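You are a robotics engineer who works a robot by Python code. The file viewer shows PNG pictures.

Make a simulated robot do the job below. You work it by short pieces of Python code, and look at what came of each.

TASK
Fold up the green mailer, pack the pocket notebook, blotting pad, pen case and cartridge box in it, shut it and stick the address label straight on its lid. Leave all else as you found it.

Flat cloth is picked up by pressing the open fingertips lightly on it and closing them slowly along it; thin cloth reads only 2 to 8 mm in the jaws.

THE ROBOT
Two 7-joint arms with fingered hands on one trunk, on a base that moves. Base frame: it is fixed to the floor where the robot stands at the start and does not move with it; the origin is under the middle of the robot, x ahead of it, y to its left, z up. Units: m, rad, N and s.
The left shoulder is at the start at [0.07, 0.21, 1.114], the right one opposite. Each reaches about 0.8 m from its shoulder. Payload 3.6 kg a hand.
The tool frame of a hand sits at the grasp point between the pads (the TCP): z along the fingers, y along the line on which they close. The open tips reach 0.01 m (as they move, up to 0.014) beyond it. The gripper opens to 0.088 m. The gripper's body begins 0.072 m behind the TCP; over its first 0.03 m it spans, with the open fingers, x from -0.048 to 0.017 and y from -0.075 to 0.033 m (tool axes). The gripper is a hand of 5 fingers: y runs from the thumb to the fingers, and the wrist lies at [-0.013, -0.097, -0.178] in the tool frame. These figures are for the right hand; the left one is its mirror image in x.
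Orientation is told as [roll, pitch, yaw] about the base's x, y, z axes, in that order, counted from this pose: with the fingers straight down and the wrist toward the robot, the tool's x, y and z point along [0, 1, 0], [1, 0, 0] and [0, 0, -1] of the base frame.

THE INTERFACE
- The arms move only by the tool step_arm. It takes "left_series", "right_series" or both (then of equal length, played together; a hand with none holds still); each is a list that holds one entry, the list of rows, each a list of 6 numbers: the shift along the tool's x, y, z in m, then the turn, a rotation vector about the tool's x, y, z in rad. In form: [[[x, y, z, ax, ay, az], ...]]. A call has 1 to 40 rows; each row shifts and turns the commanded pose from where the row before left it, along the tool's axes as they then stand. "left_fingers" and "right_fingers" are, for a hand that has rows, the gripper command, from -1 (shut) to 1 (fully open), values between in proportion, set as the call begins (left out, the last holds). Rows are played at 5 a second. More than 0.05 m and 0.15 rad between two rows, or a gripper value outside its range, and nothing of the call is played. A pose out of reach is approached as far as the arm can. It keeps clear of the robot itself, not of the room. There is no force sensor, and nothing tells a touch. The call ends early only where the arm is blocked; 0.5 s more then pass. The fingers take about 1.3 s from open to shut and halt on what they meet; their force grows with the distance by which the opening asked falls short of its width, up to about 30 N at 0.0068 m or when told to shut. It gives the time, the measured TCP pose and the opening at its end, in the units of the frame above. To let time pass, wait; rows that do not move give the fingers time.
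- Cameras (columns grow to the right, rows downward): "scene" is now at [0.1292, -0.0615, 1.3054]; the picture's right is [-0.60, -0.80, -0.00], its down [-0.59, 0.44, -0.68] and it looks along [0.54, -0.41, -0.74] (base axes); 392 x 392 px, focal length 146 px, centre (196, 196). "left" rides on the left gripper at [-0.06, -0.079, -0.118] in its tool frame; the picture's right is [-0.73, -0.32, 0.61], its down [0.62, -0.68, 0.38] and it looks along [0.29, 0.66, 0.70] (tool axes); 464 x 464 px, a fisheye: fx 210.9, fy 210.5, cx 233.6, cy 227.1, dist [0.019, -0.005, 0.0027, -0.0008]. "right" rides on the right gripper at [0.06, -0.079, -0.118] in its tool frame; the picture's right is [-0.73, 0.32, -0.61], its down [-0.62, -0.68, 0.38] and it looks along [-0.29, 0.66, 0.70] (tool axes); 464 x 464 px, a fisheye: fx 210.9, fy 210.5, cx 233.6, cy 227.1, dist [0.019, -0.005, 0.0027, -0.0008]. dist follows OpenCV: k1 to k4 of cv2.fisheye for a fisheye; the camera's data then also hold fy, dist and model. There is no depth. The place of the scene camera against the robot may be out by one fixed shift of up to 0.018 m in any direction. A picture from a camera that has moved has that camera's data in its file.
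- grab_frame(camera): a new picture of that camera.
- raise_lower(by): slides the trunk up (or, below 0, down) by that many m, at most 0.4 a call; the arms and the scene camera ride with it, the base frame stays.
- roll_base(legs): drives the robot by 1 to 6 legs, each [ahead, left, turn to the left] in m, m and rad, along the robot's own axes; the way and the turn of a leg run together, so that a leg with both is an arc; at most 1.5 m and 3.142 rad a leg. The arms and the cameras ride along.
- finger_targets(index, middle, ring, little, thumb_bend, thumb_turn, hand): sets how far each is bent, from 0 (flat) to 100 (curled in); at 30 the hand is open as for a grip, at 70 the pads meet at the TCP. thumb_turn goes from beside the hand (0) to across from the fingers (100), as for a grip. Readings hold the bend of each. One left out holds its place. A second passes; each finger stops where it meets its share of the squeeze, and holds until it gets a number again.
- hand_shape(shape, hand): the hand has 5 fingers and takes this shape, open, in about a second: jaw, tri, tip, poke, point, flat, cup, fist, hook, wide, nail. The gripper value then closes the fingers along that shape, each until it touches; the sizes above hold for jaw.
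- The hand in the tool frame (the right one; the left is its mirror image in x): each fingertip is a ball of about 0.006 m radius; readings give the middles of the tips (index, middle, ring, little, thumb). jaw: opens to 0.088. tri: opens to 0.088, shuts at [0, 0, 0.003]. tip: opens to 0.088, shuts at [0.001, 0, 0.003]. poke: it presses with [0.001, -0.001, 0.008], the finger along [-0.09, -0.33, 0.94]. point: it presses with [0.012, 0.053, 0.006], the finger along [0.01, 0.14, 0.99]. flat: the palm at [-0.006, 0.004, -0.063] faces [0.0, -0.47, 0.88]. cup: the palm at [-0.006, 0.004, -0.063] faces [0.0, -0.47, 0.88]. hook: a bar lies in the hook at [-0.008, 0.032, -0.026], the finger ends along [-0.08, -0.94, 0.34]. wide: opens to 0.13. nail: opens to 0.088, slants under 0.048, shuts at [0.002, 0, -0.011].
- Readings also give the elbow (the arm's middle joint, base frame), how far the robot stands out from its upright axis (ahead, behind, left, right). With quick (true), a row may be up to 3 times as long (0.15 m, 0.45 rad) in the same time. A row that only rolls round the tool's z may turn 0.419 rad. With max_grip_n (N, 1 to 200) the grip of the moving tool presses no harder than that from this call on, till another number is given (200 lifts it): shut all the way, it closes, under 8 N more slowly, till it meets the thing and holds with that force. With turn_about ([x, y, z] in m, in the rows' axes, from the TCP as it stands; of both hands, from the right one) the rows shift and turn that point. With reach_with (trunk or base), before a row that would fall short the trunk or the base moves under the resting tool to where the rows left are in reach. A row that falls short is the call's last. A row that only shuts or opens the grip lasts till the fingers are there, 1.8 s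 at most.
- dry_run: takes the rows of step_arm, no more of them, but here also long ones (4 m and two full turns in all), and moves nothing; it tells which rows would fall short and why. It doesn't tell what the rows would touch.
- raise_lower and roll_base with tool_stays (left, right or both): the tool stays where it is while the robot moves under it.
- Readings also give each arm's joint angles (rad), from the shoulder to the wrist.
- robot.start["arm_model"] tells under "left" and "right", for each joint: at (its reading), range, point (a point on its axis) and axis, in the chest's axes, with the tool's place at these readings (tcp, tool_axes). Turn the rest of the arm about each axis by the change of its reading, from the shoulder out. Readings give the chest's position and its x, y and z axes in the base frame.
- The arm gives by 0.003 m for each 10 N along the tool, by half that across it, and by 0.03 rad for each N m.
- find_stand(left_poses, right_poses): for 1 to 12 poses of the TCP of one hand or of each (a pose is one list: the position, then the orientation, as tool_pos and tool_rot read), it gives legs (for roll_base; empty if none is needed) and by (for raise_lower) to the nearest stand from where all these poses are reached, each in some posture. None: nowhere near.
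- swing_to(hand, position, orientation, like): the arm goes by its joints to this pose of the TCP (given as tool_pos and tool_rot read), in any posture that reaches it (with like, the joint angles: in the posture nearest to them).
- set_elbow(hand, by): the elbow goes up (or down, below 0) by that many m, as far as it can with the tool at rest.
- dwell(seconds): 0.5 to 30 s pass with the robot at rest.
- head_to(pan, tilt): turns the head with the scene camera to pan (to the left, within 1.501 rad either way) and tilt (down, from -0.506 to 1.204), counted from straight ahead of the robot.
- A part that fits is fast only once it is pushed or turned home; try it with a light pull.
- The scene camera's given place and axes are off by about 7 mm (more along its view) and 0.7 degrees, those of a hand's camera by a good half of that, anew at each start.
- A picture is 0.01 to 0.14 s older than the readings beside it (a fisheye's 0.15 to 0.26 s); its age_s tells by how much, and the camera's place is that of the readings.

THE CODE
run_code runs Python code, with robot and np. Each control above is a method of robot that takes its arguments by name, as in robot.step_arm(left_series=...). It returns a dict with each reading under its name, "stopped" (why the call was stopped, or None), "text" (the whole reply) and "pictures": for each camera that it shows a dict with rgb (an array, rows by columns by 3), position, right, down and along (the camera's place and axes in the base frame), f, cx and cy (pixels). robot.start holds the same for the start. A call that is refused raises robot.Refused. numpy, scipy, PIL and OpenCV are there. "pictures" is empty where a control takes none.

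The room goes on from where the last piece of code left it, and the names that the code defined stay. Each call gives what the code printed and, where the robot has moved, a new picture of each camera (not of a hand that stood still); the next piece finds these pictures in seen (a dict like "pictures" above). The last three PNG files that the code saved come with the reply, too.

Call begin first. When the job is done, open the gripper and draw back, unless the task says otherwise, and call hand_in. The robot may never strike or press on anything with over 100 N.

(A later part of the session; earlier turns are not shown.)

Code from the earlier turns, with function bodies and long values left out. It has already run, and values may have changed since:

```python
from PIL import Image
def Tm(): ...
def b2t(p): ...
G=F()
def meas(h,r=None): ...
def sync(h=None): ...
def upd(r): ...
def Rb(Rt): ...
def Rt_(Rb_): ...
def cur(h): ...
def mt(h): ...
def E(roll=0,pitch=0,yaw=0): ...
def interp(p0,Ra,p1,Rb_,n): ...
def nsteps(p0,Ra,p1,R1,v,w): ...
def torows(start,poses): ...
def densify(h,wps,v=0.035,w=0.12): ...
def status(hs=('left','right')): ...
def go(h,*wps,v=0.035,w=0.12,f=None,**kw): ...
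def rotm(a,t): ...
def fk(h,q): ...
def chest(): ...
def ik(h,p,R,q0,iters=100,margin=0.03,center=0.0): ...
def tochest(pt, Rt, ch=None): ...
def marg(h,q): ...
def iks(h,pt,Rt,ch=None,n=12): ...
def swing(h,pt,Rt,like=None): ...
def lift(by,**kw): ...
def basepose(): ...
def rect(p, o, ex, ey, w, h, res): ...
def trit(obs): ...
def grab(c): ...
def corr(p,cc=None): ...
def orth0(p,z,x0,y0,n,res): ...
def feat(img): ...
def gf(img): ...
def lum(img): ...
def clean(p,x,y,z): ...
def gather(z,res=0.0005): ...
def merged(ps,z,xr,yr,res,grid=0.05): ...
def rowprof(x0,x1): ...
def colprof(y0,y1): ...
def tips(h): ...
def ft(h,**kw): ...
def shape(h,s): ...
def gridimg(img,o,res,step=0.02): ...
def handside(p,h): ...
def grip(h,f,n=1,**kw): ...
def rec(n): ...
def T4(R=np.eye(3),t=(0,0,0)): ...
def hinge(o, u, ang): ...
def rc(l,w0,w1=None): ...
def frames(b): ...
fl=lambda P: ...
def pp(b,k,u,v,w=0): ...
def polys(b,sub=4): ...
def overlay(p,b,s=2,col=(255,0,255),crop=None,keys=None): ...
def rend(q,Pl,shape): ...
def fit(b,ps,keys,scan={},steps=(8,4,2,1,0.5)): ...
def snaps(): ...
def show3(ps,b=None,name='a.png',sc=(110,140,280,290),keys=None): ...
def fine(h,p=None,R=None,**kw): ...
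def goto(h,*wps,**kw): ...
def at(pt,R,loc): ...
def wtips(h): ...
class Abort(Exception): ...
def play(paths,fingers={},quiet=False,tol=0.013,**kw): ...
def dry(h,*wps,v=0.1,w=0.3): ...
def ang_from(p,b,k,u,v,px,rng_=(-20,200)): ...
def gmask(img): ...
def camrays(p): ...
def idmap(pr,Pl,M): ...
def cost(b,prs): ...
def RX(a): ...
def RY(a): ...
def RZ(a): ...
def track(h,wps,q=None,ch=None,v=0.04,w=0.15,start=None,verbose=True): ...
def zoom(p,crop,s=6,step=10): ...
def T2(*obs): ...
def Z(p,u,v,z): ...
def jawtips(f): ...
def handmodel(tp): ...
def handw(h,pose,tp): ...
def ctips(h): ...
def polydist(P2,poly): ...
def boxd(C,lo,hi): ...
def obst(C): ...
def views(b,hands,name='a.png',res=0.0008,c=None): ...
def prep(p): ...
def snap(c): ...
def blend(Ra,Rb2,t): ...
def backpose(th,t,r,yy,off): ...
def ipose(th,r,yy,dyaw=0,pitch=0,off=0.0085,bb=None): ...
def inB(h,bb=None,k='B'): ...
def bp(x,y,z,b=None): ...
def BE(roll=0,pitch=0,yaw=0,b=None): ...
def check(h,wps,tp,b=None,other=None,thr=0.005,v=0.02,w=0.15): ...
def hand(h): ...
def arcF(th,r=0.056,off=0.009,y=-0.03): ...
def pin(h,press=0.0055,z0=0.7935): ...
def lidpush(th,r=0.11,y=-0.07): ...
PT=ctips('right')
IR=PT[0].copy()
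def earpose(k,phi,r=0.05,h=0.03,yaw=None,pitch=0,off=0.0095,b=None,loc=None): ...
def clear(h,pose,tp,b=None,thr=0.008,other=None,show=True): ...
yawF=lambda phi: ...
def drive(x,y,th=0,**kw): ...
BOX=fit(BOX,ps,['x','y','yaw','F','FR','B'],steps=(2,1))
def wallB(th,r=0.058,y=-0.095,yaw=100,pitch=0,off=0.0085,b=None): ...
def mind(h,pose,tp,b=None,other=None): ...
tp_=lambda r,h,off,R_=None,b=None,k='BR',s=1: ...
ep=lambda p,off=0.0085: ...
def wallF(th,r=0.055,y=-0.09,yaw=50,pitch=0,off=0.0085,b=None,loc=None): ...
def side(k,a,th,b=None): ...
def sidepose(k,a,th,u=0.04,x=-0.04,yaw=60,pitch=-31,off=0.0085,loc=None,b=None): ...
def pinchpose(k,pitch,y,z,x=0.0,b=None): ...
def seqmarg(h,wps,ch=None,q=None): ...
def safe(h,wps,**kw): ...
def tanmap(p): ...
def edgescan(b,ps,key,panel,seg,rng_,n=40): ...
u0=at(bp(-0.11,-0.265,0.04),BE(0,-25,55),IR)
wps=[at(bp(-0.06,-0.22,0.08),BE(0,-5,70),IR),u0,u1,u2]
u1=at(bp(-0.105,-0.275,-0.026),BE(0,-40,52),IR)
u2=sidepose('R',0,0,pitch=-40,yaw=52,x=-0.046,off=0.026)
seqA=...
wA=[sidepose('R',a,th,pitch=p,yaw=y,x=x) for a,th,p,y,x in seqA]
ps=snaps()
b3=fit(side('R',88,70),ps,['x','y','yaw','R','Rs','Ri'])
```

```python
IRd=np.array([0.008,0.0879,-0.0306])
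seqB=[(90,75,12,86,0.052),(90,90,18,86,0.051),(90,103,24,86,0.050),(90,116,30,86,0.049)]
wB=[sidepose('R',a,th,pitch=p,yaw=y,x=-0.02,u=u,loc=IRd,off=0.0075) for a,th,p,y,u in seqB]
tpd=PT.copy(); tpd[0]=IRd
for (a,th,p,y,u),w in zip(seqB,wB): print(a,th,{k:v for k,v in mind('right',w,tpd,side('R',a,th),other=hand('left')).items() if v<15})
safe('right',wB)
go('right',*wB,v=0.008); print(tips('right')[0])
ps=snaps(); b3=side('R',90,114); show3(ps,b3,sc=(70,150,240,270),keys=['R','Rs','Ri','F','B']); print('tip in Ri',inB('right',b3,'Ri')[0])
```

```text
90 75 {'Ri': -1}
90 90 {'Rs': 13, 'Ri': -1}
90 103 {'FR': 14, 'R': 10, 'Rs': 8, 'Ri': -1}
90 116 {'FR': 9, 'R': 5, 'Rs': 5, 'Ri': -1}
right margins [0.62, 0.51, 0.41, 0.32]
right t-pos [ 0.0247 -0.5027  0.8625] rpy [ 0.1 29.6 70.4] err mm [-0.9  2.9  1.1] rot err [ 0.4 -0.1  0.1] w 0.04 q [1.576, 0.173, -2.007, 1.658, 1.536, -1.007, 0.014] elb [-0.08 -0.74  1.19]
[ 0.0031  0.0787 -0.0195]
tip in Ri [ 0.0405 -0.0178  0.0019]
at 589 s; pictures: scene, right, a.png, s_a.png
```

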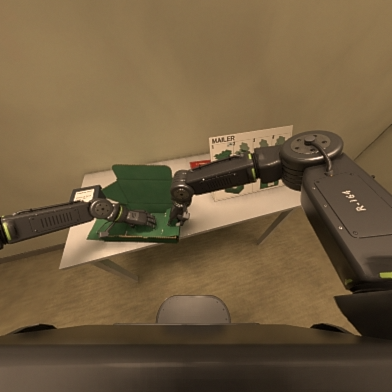

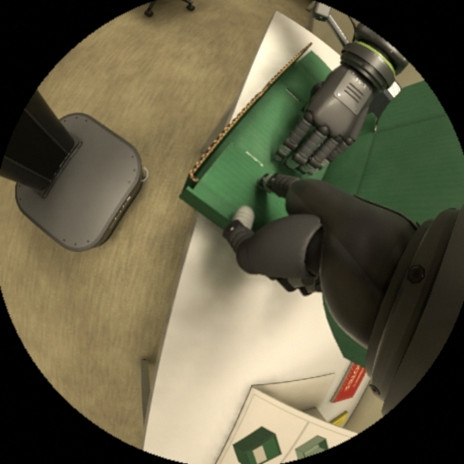

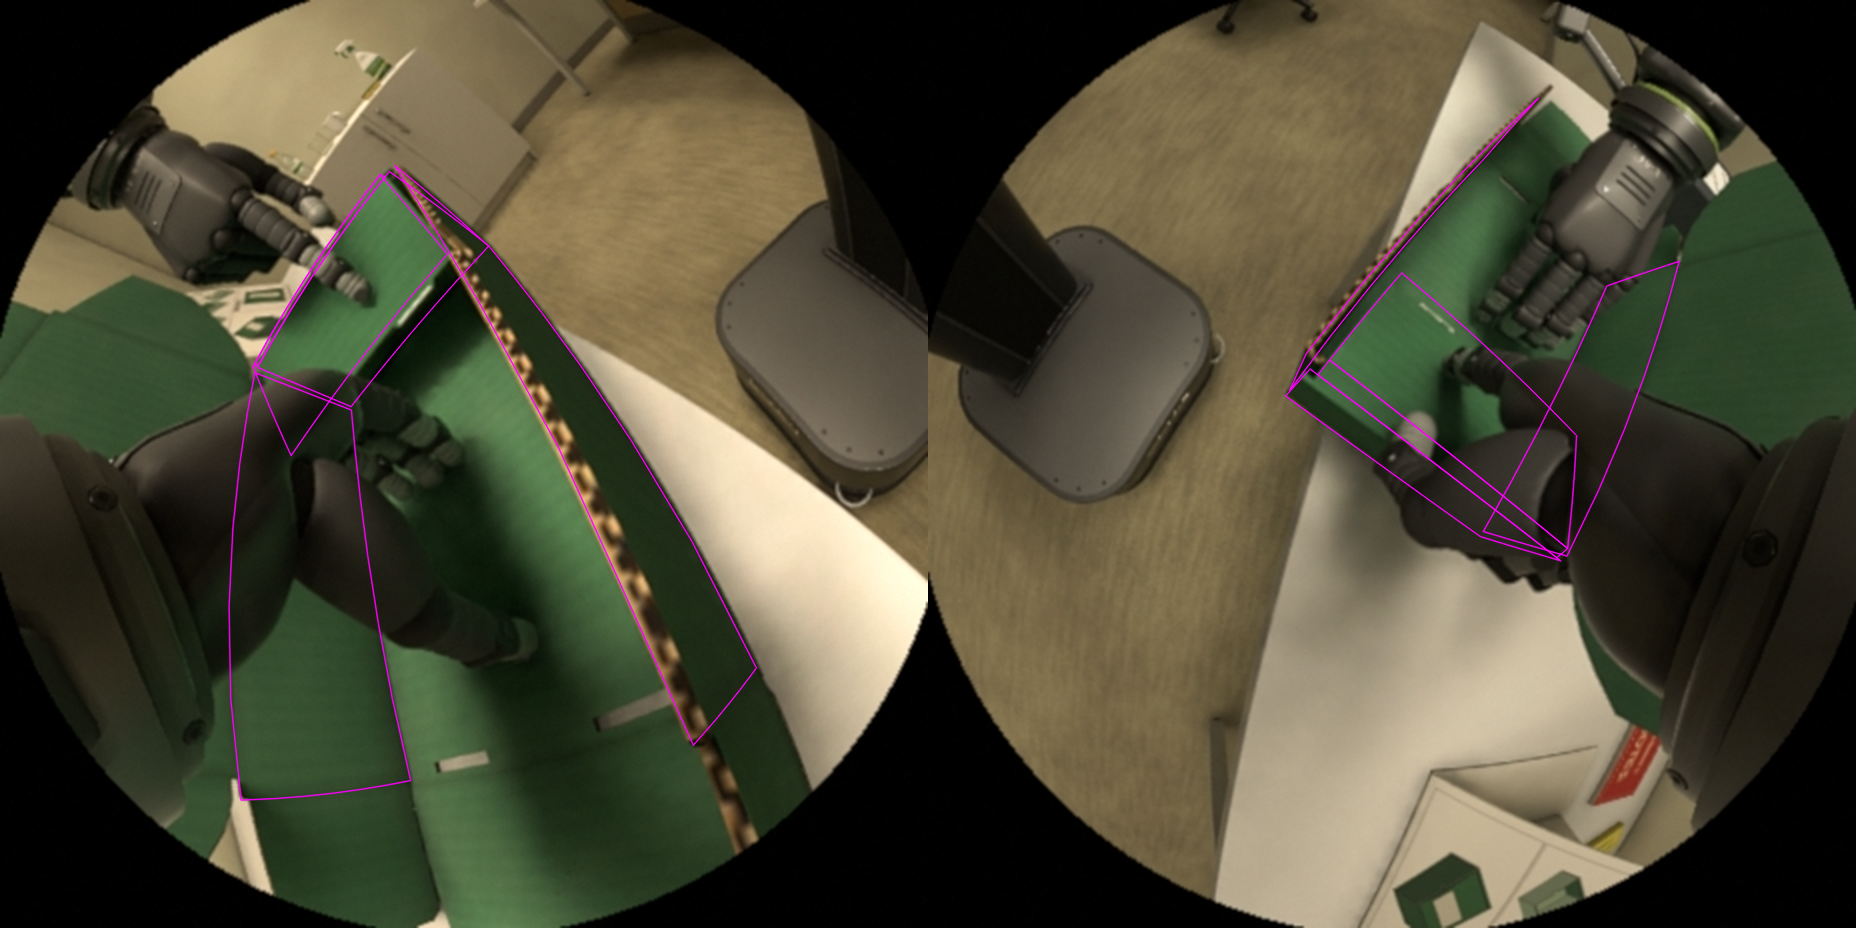

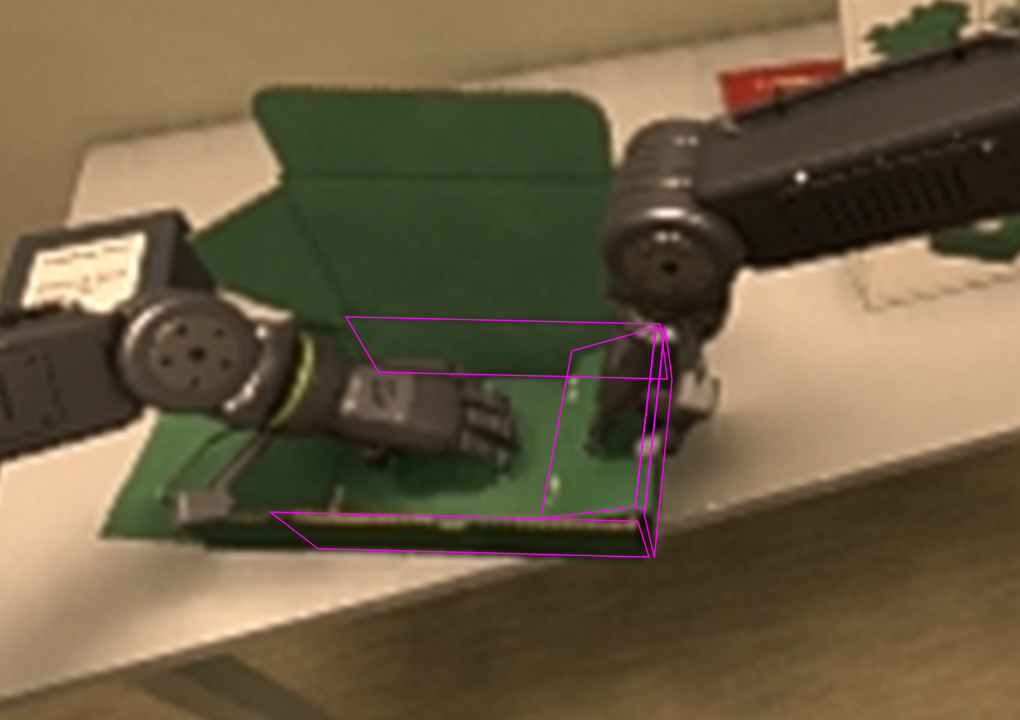

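```python
sync('right'); IRd=np.array([0.005,0.079,-0.0195])
seqB=[(90,130,31,86,0.042),(90,138,34,86,0.042),(90,146,37,86,0.042)]
wB=[sidepose('R',a,th,pitch=p,yaw=y,x=-0.019,u=u,loc=IRd,off=0.0075) for a,th,p,y,u in seqB]
tpd=PT.copy(); tpd[0]=IRd
for (a,th,p,y,u),w in zip(seqB,wB): print(a,th,{k:v for k,v in mind('right',w,tpd,side('R',a,th),other=hand('left')).items() if v<15}); clear('right',w,tpd,side('R',a,th),thr=0.004)
print(cur('right')[0],wB[0][0]); safe('right',wB)
go('right',*wB,v=0.005); print(tips('right')[0],tips('right')[4])
upd(robot.dwell(seconds=3))
ps=snaps(); b3=side('R',88,146); show3(ps,b3,sc=(70,150,240,270),keys=['R','Rs','Ri','F','B']); print('tip in Ri',inB('right',b3,'Ri')[0],'thumb in R',inB('right',b3,'R')[4])
```

```text
90 130 {'FR': 6, 'R': 4, 'Rs': 2, 'Ri': -1}
R: thumb_tip 4 | Rs: thumb_tip 2 | Ri: index_tip -1, thumb_tip 2
90 138 {'FR': 3, 'R': 0, 'Rs': 0, 'Ri': -1}
FR: thumb_tip 3 | R: thumb_tip 0 | Rs: thumb_tip 0 | Ri: index_tip -1, thumb_tip 1
90 146 {'FR': 2, 'R': -2, 'Rs': -2, 'Ri': -1}
FR: thumb_tip 2 | R: thumb_tip -2 | Rs: thumb_tip -2 | Ri: index_tip -1, thumb_tip 2
[ 0.0247 -0.5027  0.8625] [ 0.0256 -0.5015  0.8607]
right margins [0.37, 0.31, 0.27]
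right t-pos [ 0.0258 -0.5044  0.8598] rpy [-0.1 36.6 69.6] err mm [1.1 1.  1.4] rot err [ 0.3 -0.2 -0.6] w 0.0402 q [1.574, 0.087, -2.025, 1.571, 1.574, -1.112, 0.014] elb [-0.07 -0.72  1.19]
[ 0.0005  0.0796 -0.0192] [ 0.0146  0.0277 -0.0253]
tip in Ri [ 0.0422 -0.0126 -0.0072] thumb in R [ 0.0812 -0.0299  0.0041]
at 593 s; pictures: scene, right, a.png, s_a.png
```

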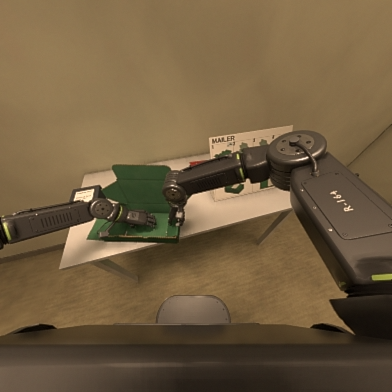

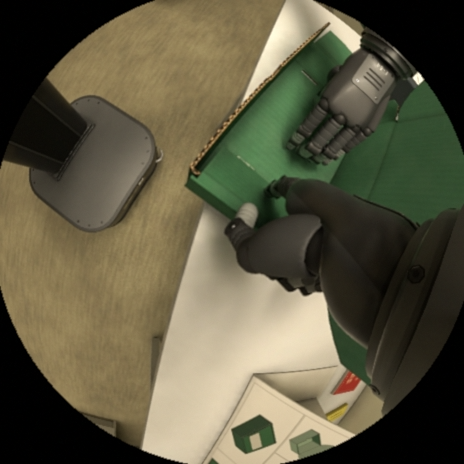

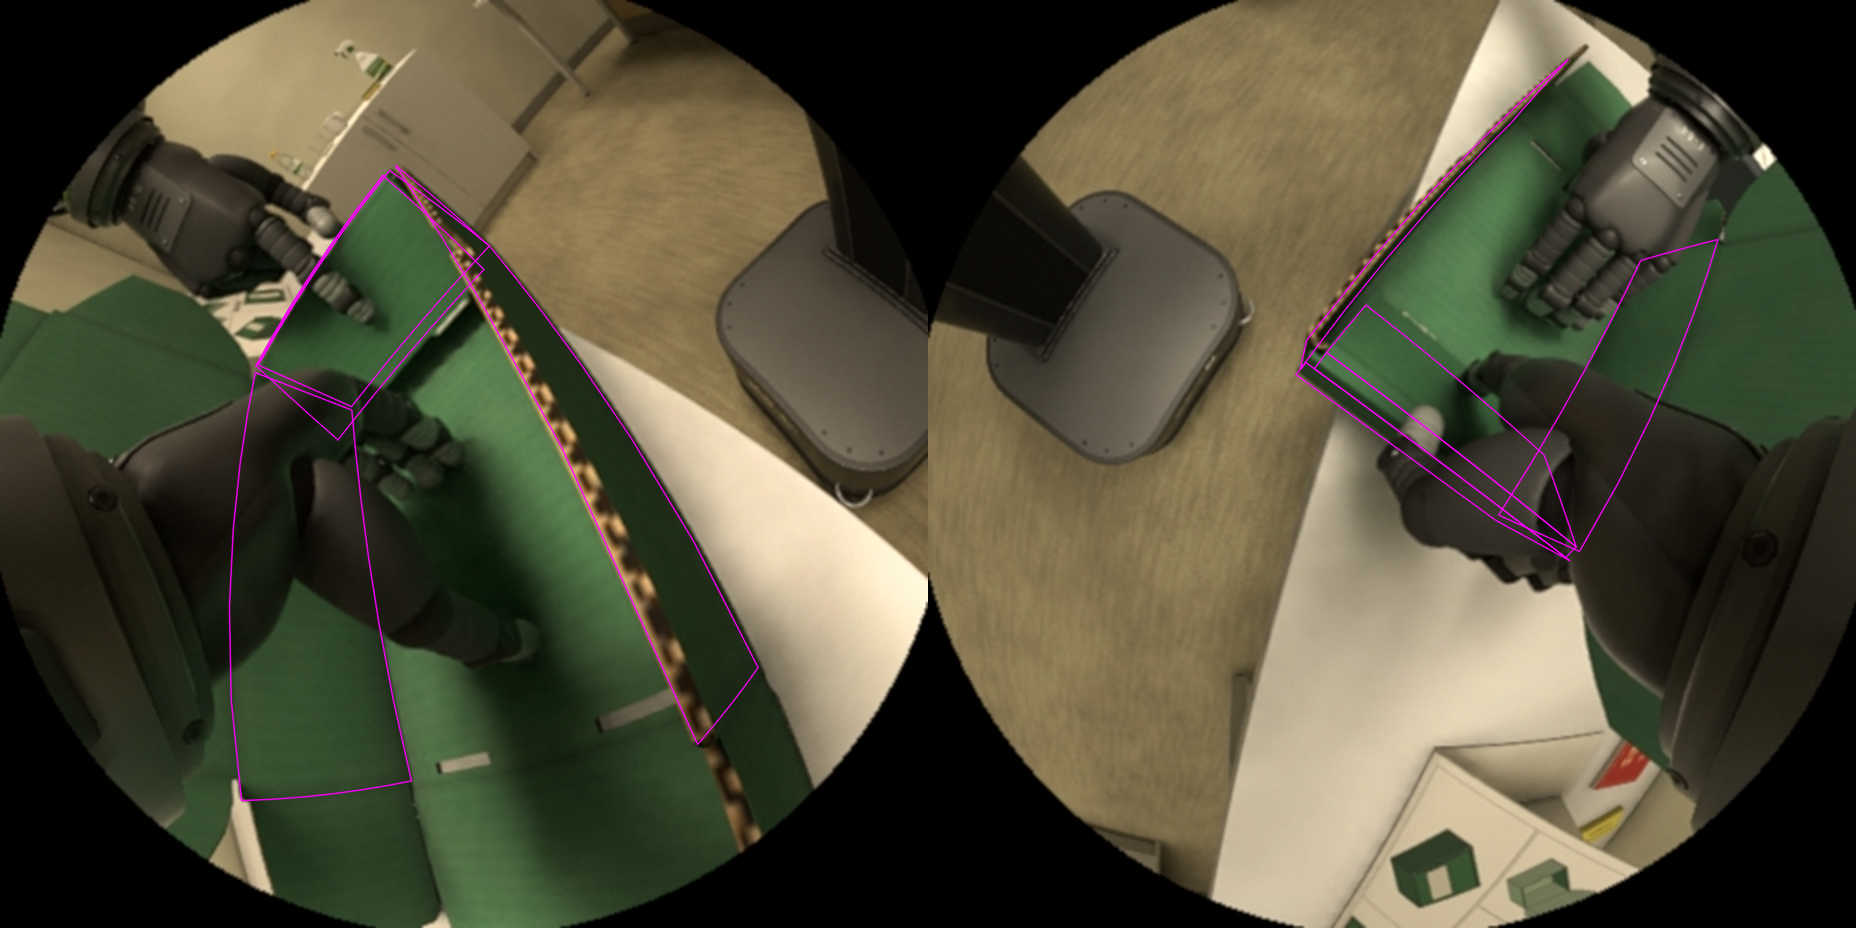

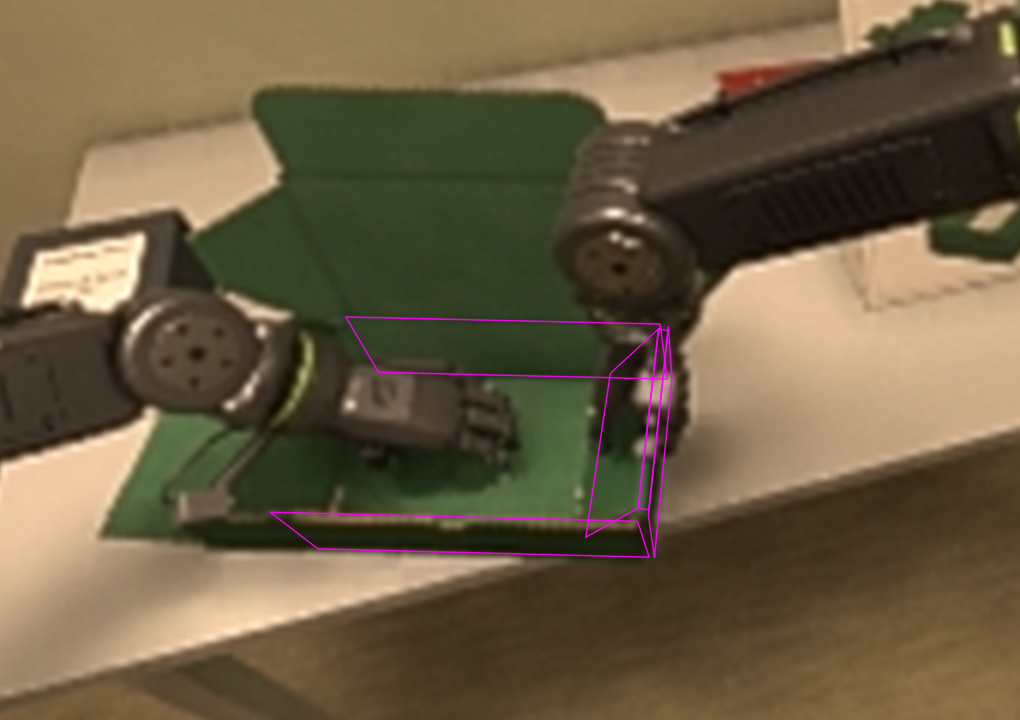

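```python
upd(robot.dwell(seconds=8))
seqC=[(90,125,28,86,0.043),(90,105,20,86,0.044),(88,85,15,86,0.044)]
wC=[sidepose('R',a,th,pitch=p,yaw=y,x=-0.019,u=u,off=0.0075) for a,th,p,y,u in seqC]
wC+=[at(bp(-0.02,-0.125,0.145),BE(0,10,86),IR),at(bp(-0.03,-0.2,0.16),BE(0,0,80),IR)]
safe('right',wC); go('right',*wC[:3],v=0.008,quiet=True); go('right',*wC[3:],v=0.015)
upd(robot.dwell(seconds=1.5))
ps=snaps(); b3=fit(side('R',75,95),ps,['R','Rs','Ri']); show3(ps,b3,sc=(70,150,240,270),keys=['R','Rs','Ri','F','B'])
```

```text
right margins [0.39, 0.48, 0.52, 0.5, 0.36]
right t-pos [-0.0216 -0.6205  0.9238] rpy [ 0.   0.5 63.8] err mm [ 1.1 -1.3  1.1] rot err [-0.4  0.2 -0.4] w 0.0404 q [1.559, 0.974, -1.916, 2.147, 1.524, -0.654, -0.255] elb [-0.23 -0.92  1.19]
fit {'R': 69.5, 'Rs': 59.5, 'Ri': 47.5} cost 23867
at 608 s; pictures: scene, right, a.png, s_a.png
```

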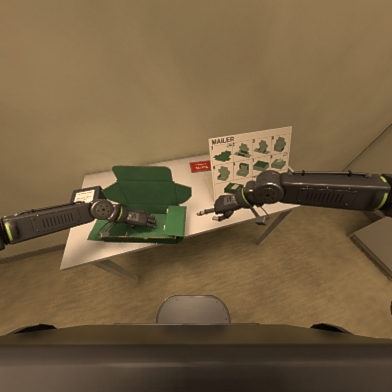

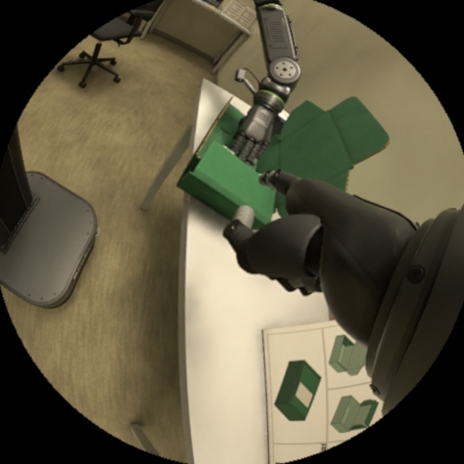

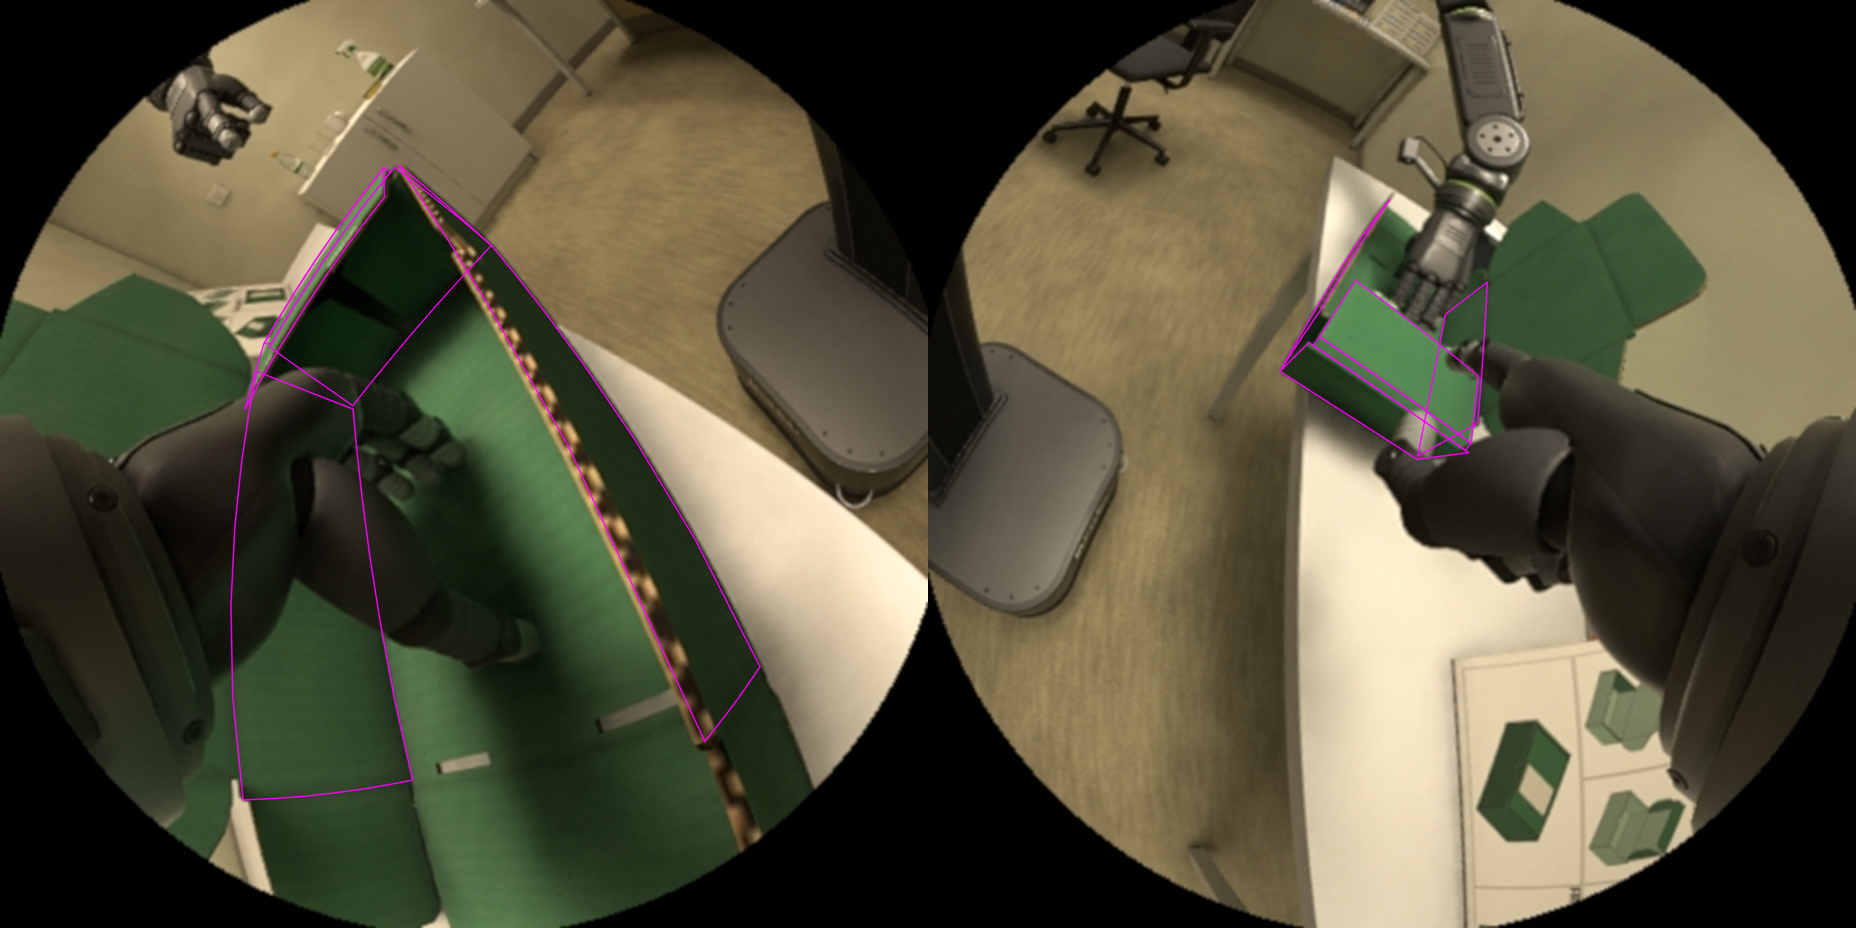

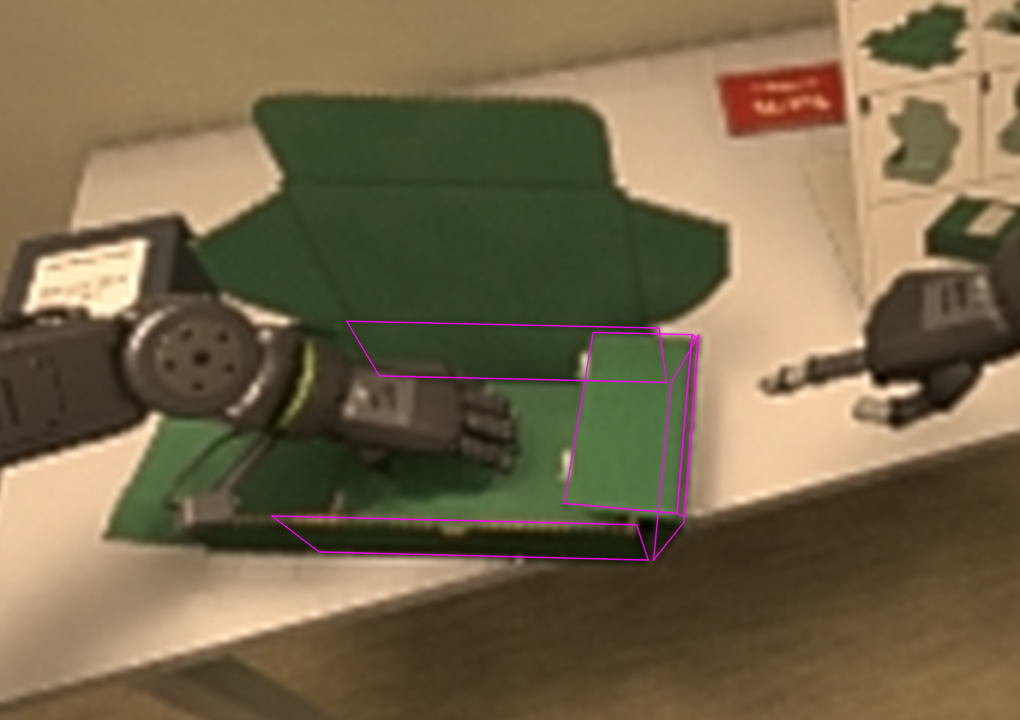

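```python
BOX.update(R=69.5,Rs=55,Ri=52)
shape('right','jaw'); grip('right',1.0,n=3); print(tips('right'))
def pinch(k,a,th,ut=0.034,uf=0.04,x=-0.015,gt=0.008,gf=0.008,b=None):
    s=1 if k=='R' else -1; bb=side(k,a,th,b); Bi=np.linalg.inv(frames(bb)['base'])
    T=(Bi@np.r_[pp(bb,k,ut,s*x,-gt),1])[:3]; Fp=(Bi@np.r_[pp(bb,k+'i',uf,s*x,-gf),1])[:3]
    d=Fp-T; pitch=-np.degrees(np.arctan2(d[2],s*d[1])); f=(np.linalg.norm(d)-0.012)/0.044-1
    R=BE(0,pitch,s*90,b); return at(bp(*((T+Fp)/2),b),R,[0,0,0.003]),float(f),float(pitch)
seqP=[(69.5,107,dict(gt=0.018,gf=0.018,ut=0.04)),(69.5,107,dict(ut=0.04)),(80,115,dict(ut=0.038)),(88,125,dict(ut=0.036)),(90,140,{}),(90,155,{}),(90,168,{}),(90,180,{})]
W=[]
for a,th,kw in seqP:
    w,f,p=pinch('R',a,th,**kw); W.append(w); print(a,th,'f %.2f pitch %.0f'%(f,p),end=' '); clear('right',w,jawtips(min(f,1)),side('R',a,th),thr=0.008,other=hand('left'))
track('right',W)
views(side('R',69.5,107),[('right',W[1],jawtips(pinch('R',69.5,107,ut=0.04)[1])),hand('left')],c=[0.08,-0.45,0.86],res=0.0006)
```

```text
[[ 0.0049  0.0497  0.0018]
 [-0.0091  0.0499  0.0036]
 [-0.0239  0.0498  0.0001]
 [-0.0348  0.0461 -0.0151]
 [ 0.0009 -0.0514  0.001 ]]
69.5 107 f 0.54 pitch -53 clear
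69.5 107 f 0.17 pitch -52 R: thumb_tip 0, thumb 7 | Ri: middle_tip 0, index_tip 0, ring_tip 2, index 7
80 115 f 0.11 pitch -39 R: thumb_tip 0, thumb 7 | Ri: index_tip 0, middle_tip 0, ring_tip 1, index 6
88 125 f 0.02 pitch -27 FR: thumb_tip 3 | R: thumb_tip 0, thumb 6 | Ri: index_tip 0, middle_tip 0, ring_tip 1, index 6
90 140 f -0.16 pitch -19 FR: thumb_tip 1, thumb 8 | R: thumb_tip 0, thumb 6 | Ri: index_tip 0, middle_tip 0, ring_tip 1, little_tip 5
90 155 f -0.37 pitch -11 FR: thumb_tip 1, thumb 7 | R: thumb_tip 0, thumb 5 | Ri: index_tip 0, middle_tip 0, ring_tip 0, little_tip 3
90 168 f -0.56 pitch -4 FR: thumb_tip 1, thumb 7 | BR: ring_tip 5, little_tip 5, little 7 | R: thumb_tip 0, thumb 5 | Ri: middle_tip 0, index_tip 0, ring_tip 0, little_tip 2
90 180 f -0.75 pitch 2 FR: thumb_tip 1, index_tip 5, middle_tip 5, thumb 6 | BR: ring_tip -3, little_tip -1, little 2, ring 3 | R: thumb_tip -1, thumb 4, index_tip 7, middle_tip 7 | Ri: index_tip 0, middle_tip 0, ring_tip 0, little_tip 0
0 ok [ 0.39  0.44 -0.87  1.44  2.3  -0.87 -1.78] margin 0.54
1 ok [ 0.38  0.42 -0.83  1.44  2.22 -0.88 -1.74] margin 0.54
2 ok [ 0.49  0.46 -0.98  1.56  1.93 -0.73 -1.39] margin 0.68
3 ok [ 0.64  0.47 -1.14  1.62  1.64 -0.68 -1.02] margin 0.74
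4 ok [ 0.73  0.46 -1.24  1.64  1.47 -0.71 -0.8 ] margin 0.71
5 ok [ 0.81  0.44 -1.3   1.65  1.33 -0.78 -0.61] margin 0.63
6 ok [ 0.87  0.41 -1.35  1.65  1.24 -0.87 -0.49] margin 0.54
7 ok [ 0.92  0.37 -1.4   1.64  1.19 -0.96 -0.39] margin 0.45
at 609 s; pictures: scene, right, left, a.png
```

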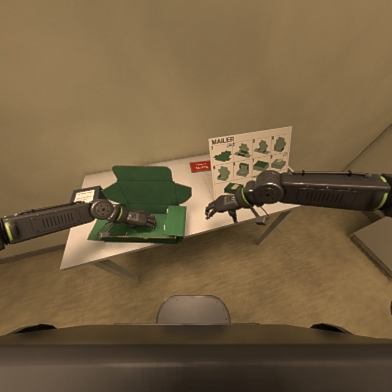

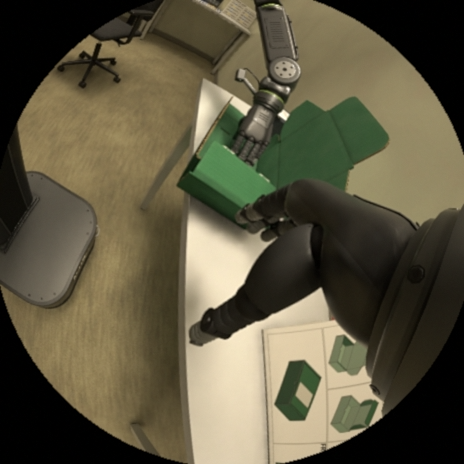

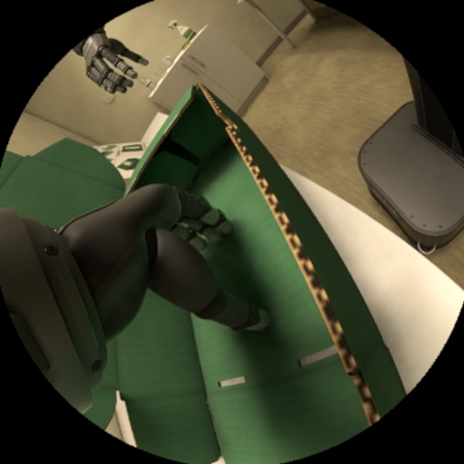

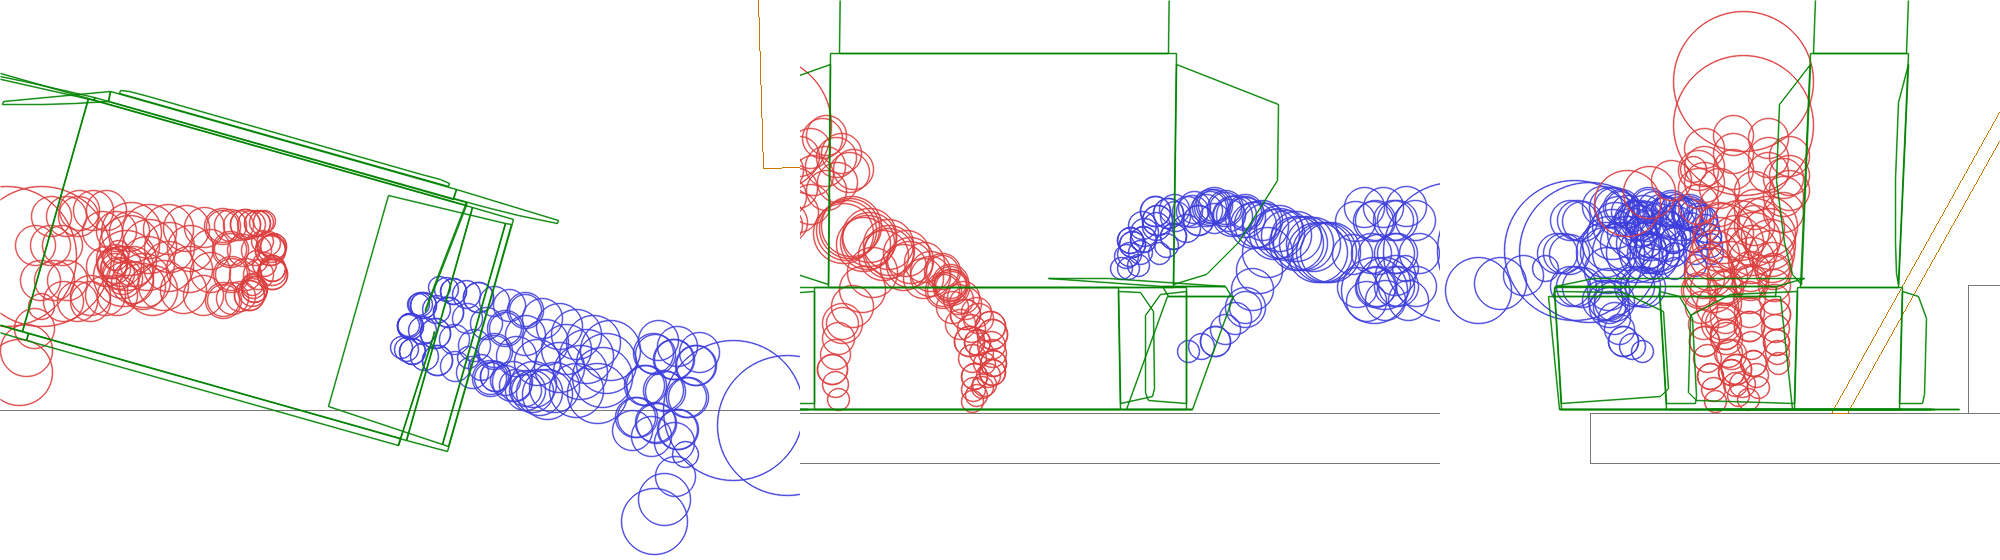

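```python
w0=(W[0][0]-0.045*W[0][1][:,2]+[0,0,0.005],W[0][1])
check('right',[w0,W[0]],jawtips(0.7),BOX,other=hand('left'),thr=0.012); safe('right',[w0]+W)
go('right',w0,v=0.02,f=0.65,quiet=True,max_grip_n=15); goto('right',W[0],v=0.012)
for a,th,kw in seqP[1:5]:
    w,f,p=pinch('R',a,th,**kw); go('right',w,v=0.004,w=0.05,f=f,quiet=True)
    bb=side('R',a,th); print(a,th,'w',G.r['right_opening'] if 'right_opening' in G.r else '', 'thumb',inB('right',bb,'R')[4],'mid',inB('right',bb,'Ri')[1])
status(['right'])
ps=snaps(); show3(ps,side('R',90,140),sc=(70,150,240,270),keys=['R','Rs','Ri','F','B'])
```

```text
right check: clear
right margins [0.5, 0.5, 0.5, 0.64, 0.69, 0.66, 0.58, 0.5, 0.42]
right t-pos [ 0.036  -0.4779  0.8456] rpy [  0.1 -53.1  74. ] err mm [-0.7  0.4 -1.1] rot err [ 0.1  0.  -0.1] w 0.0728 q [0.464, 0.494, -0.991, 1.457, 2.438, -0.801, -1.854] elb [-0.26 -0.8   0.96]
69.5 107 w  thumb [ 0.0412 -0.0167 -0.005 ] mid [ 0.0395 -0.0069 -0.0066]
80 115 w  thumb [ 0.0389 -0.0148 -0.0109] mid [ 0.0375 -0.0054 -0.0102]
88 125 w  thumb [ 0.039  -0.0138 -0.009 ] mid [ 0.0377 -0.0052 -0.0115]
90 140 w  thumb [ 0.041  -0.0147 -0.0096] mid [ 0.0361 -0.0058 -0.0183]
right t-pos [ 0.0435 -0.4552  0.834 ] rpy [ -0.6 -20.1  74.5] err mm [0.4 0.5 7.2] rot err [ 1.  -0.8  0.2] w 0.0434 q [1.126, 0.496, -1.747, 1.656, 1.85, -0.344, -0.855] elb [-0.15 -0.82  1.07]
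at 621 s; pictures: scene, right, a.png, s_a.png
```

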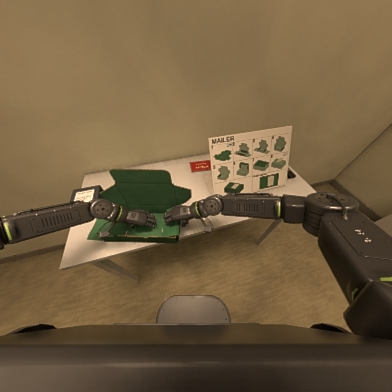

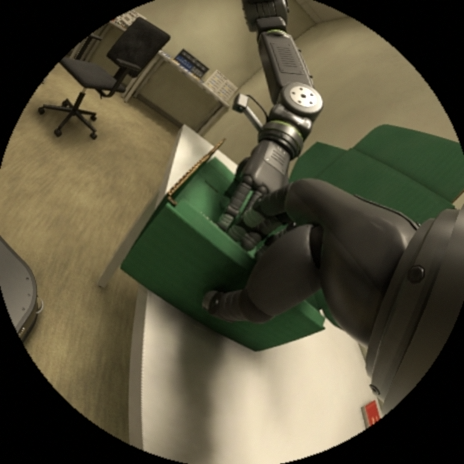

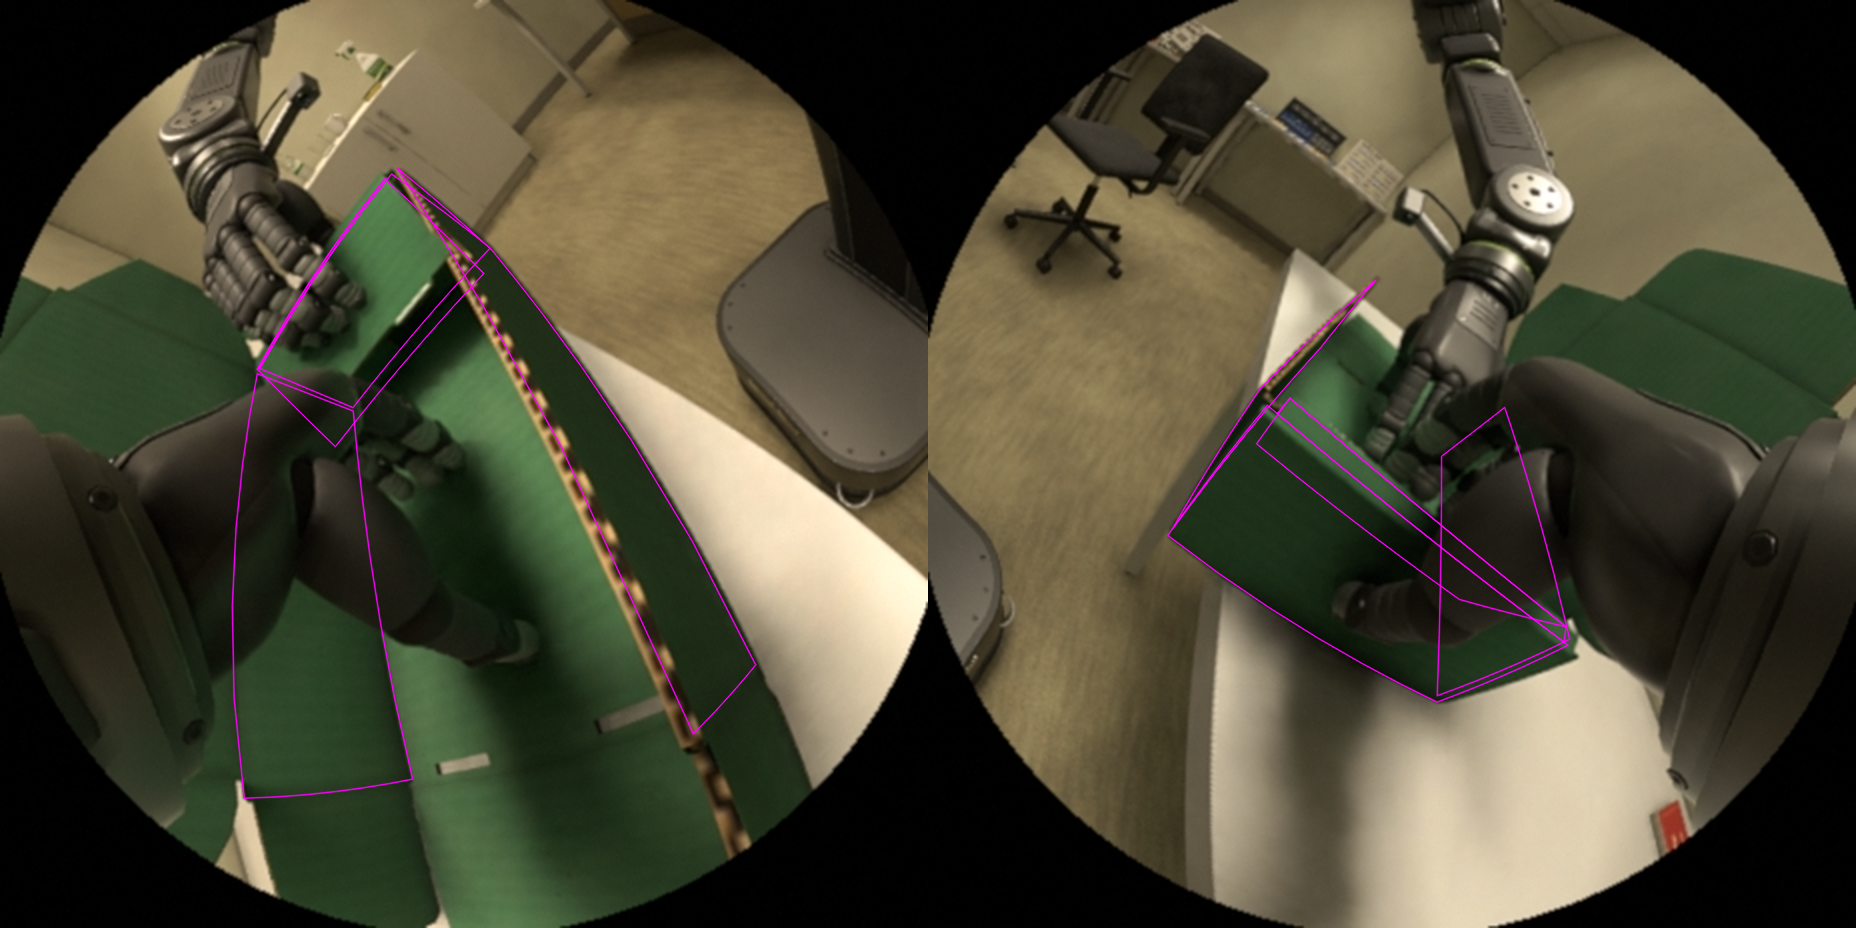

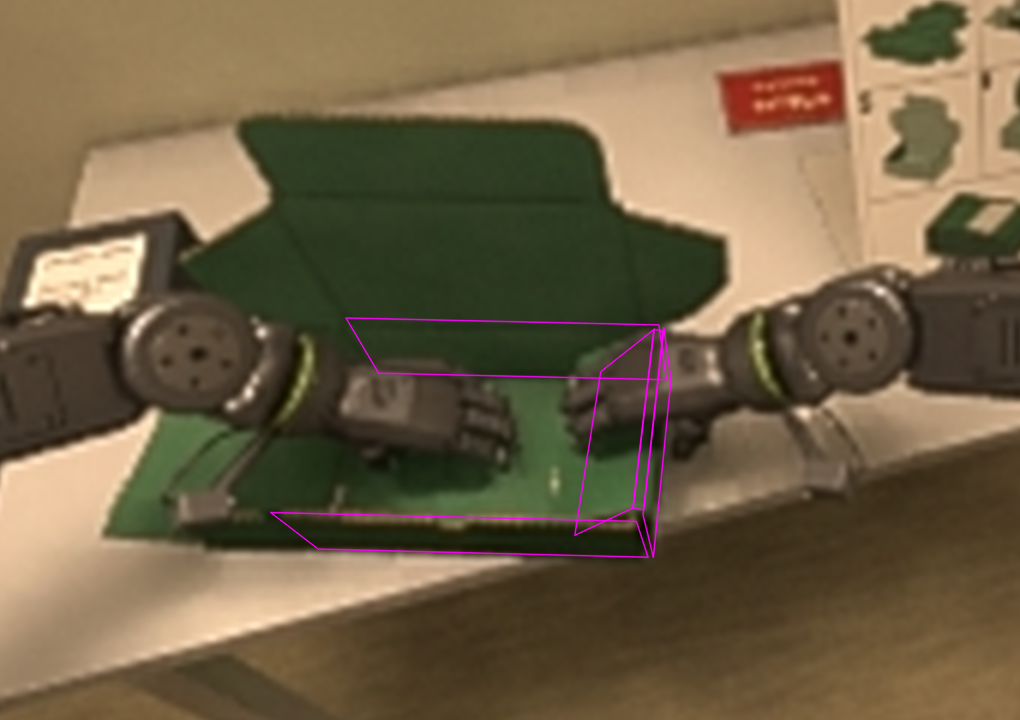

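```python
ps0=ps
b3=fit(side('R',87,125),ps,['B','lid']); print(edgescan(BOX,ps,'F','F',[(0.0735,-0.11),(0.0735,0.11)],np.arange(76,100,0.5)))
Image.fromarray(np.hstack([zoom(ps[2],(270,270,370,370),7),zoom(ps[2],(130,160,230,260),7),zoom(ps[1],(90,130,190,230),7)])).save('z.png')
p,R=cur('right'); go('right',(p+[0,0,0.005],R),v=0.003)
```

```text
fit {'B': 99.5, 'lid': -10.5} cost 24786
[(84.0, 0.025, -0.08), (86.5, 0.214, -0.113), (87.0, 0.168, 0.066)]
right t-pos [ 0.0447 -0.4549  0.8341] rpy [ -0.3 -19.5  74.5] err mm [1.5 0.8 2.3] rot err [ 0.5 -0.4  0.2] w 0.0428 q [1.138, 0.494, -1.756, 1.662, 1.84, -0.347, -0.834] elb [-0.15 -0.82  1.08]
at 621 s; pictures: scene
```

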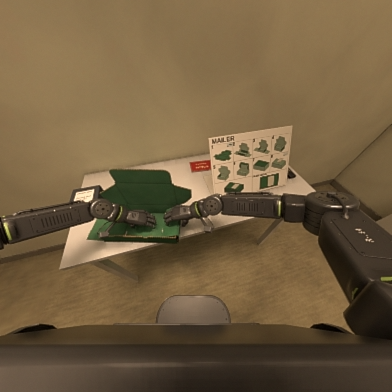

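View /tmp/z.png

```text
The path /tmp/z.png does not exist. Please provide a valid path.
```

```python
import os; print(os.getcwd())
Image.fromarray(np.hstack([zoom(ps[2],(270,270,370,370),7),zoom(ps[2],(130,160,230,260),7),zoom(ps[1],(90,130,190,230),7)])).save('z2.png')
show3(ps,{**side('R',87,125),'B':93,'lid':0},sc=(70,150,240,270),keys=['R','Rs','Ri','F','B','lid','DR','T'])
```

```text
/workdir/runs/start0
at 621 s; pictures: a.png, s_a.png
```

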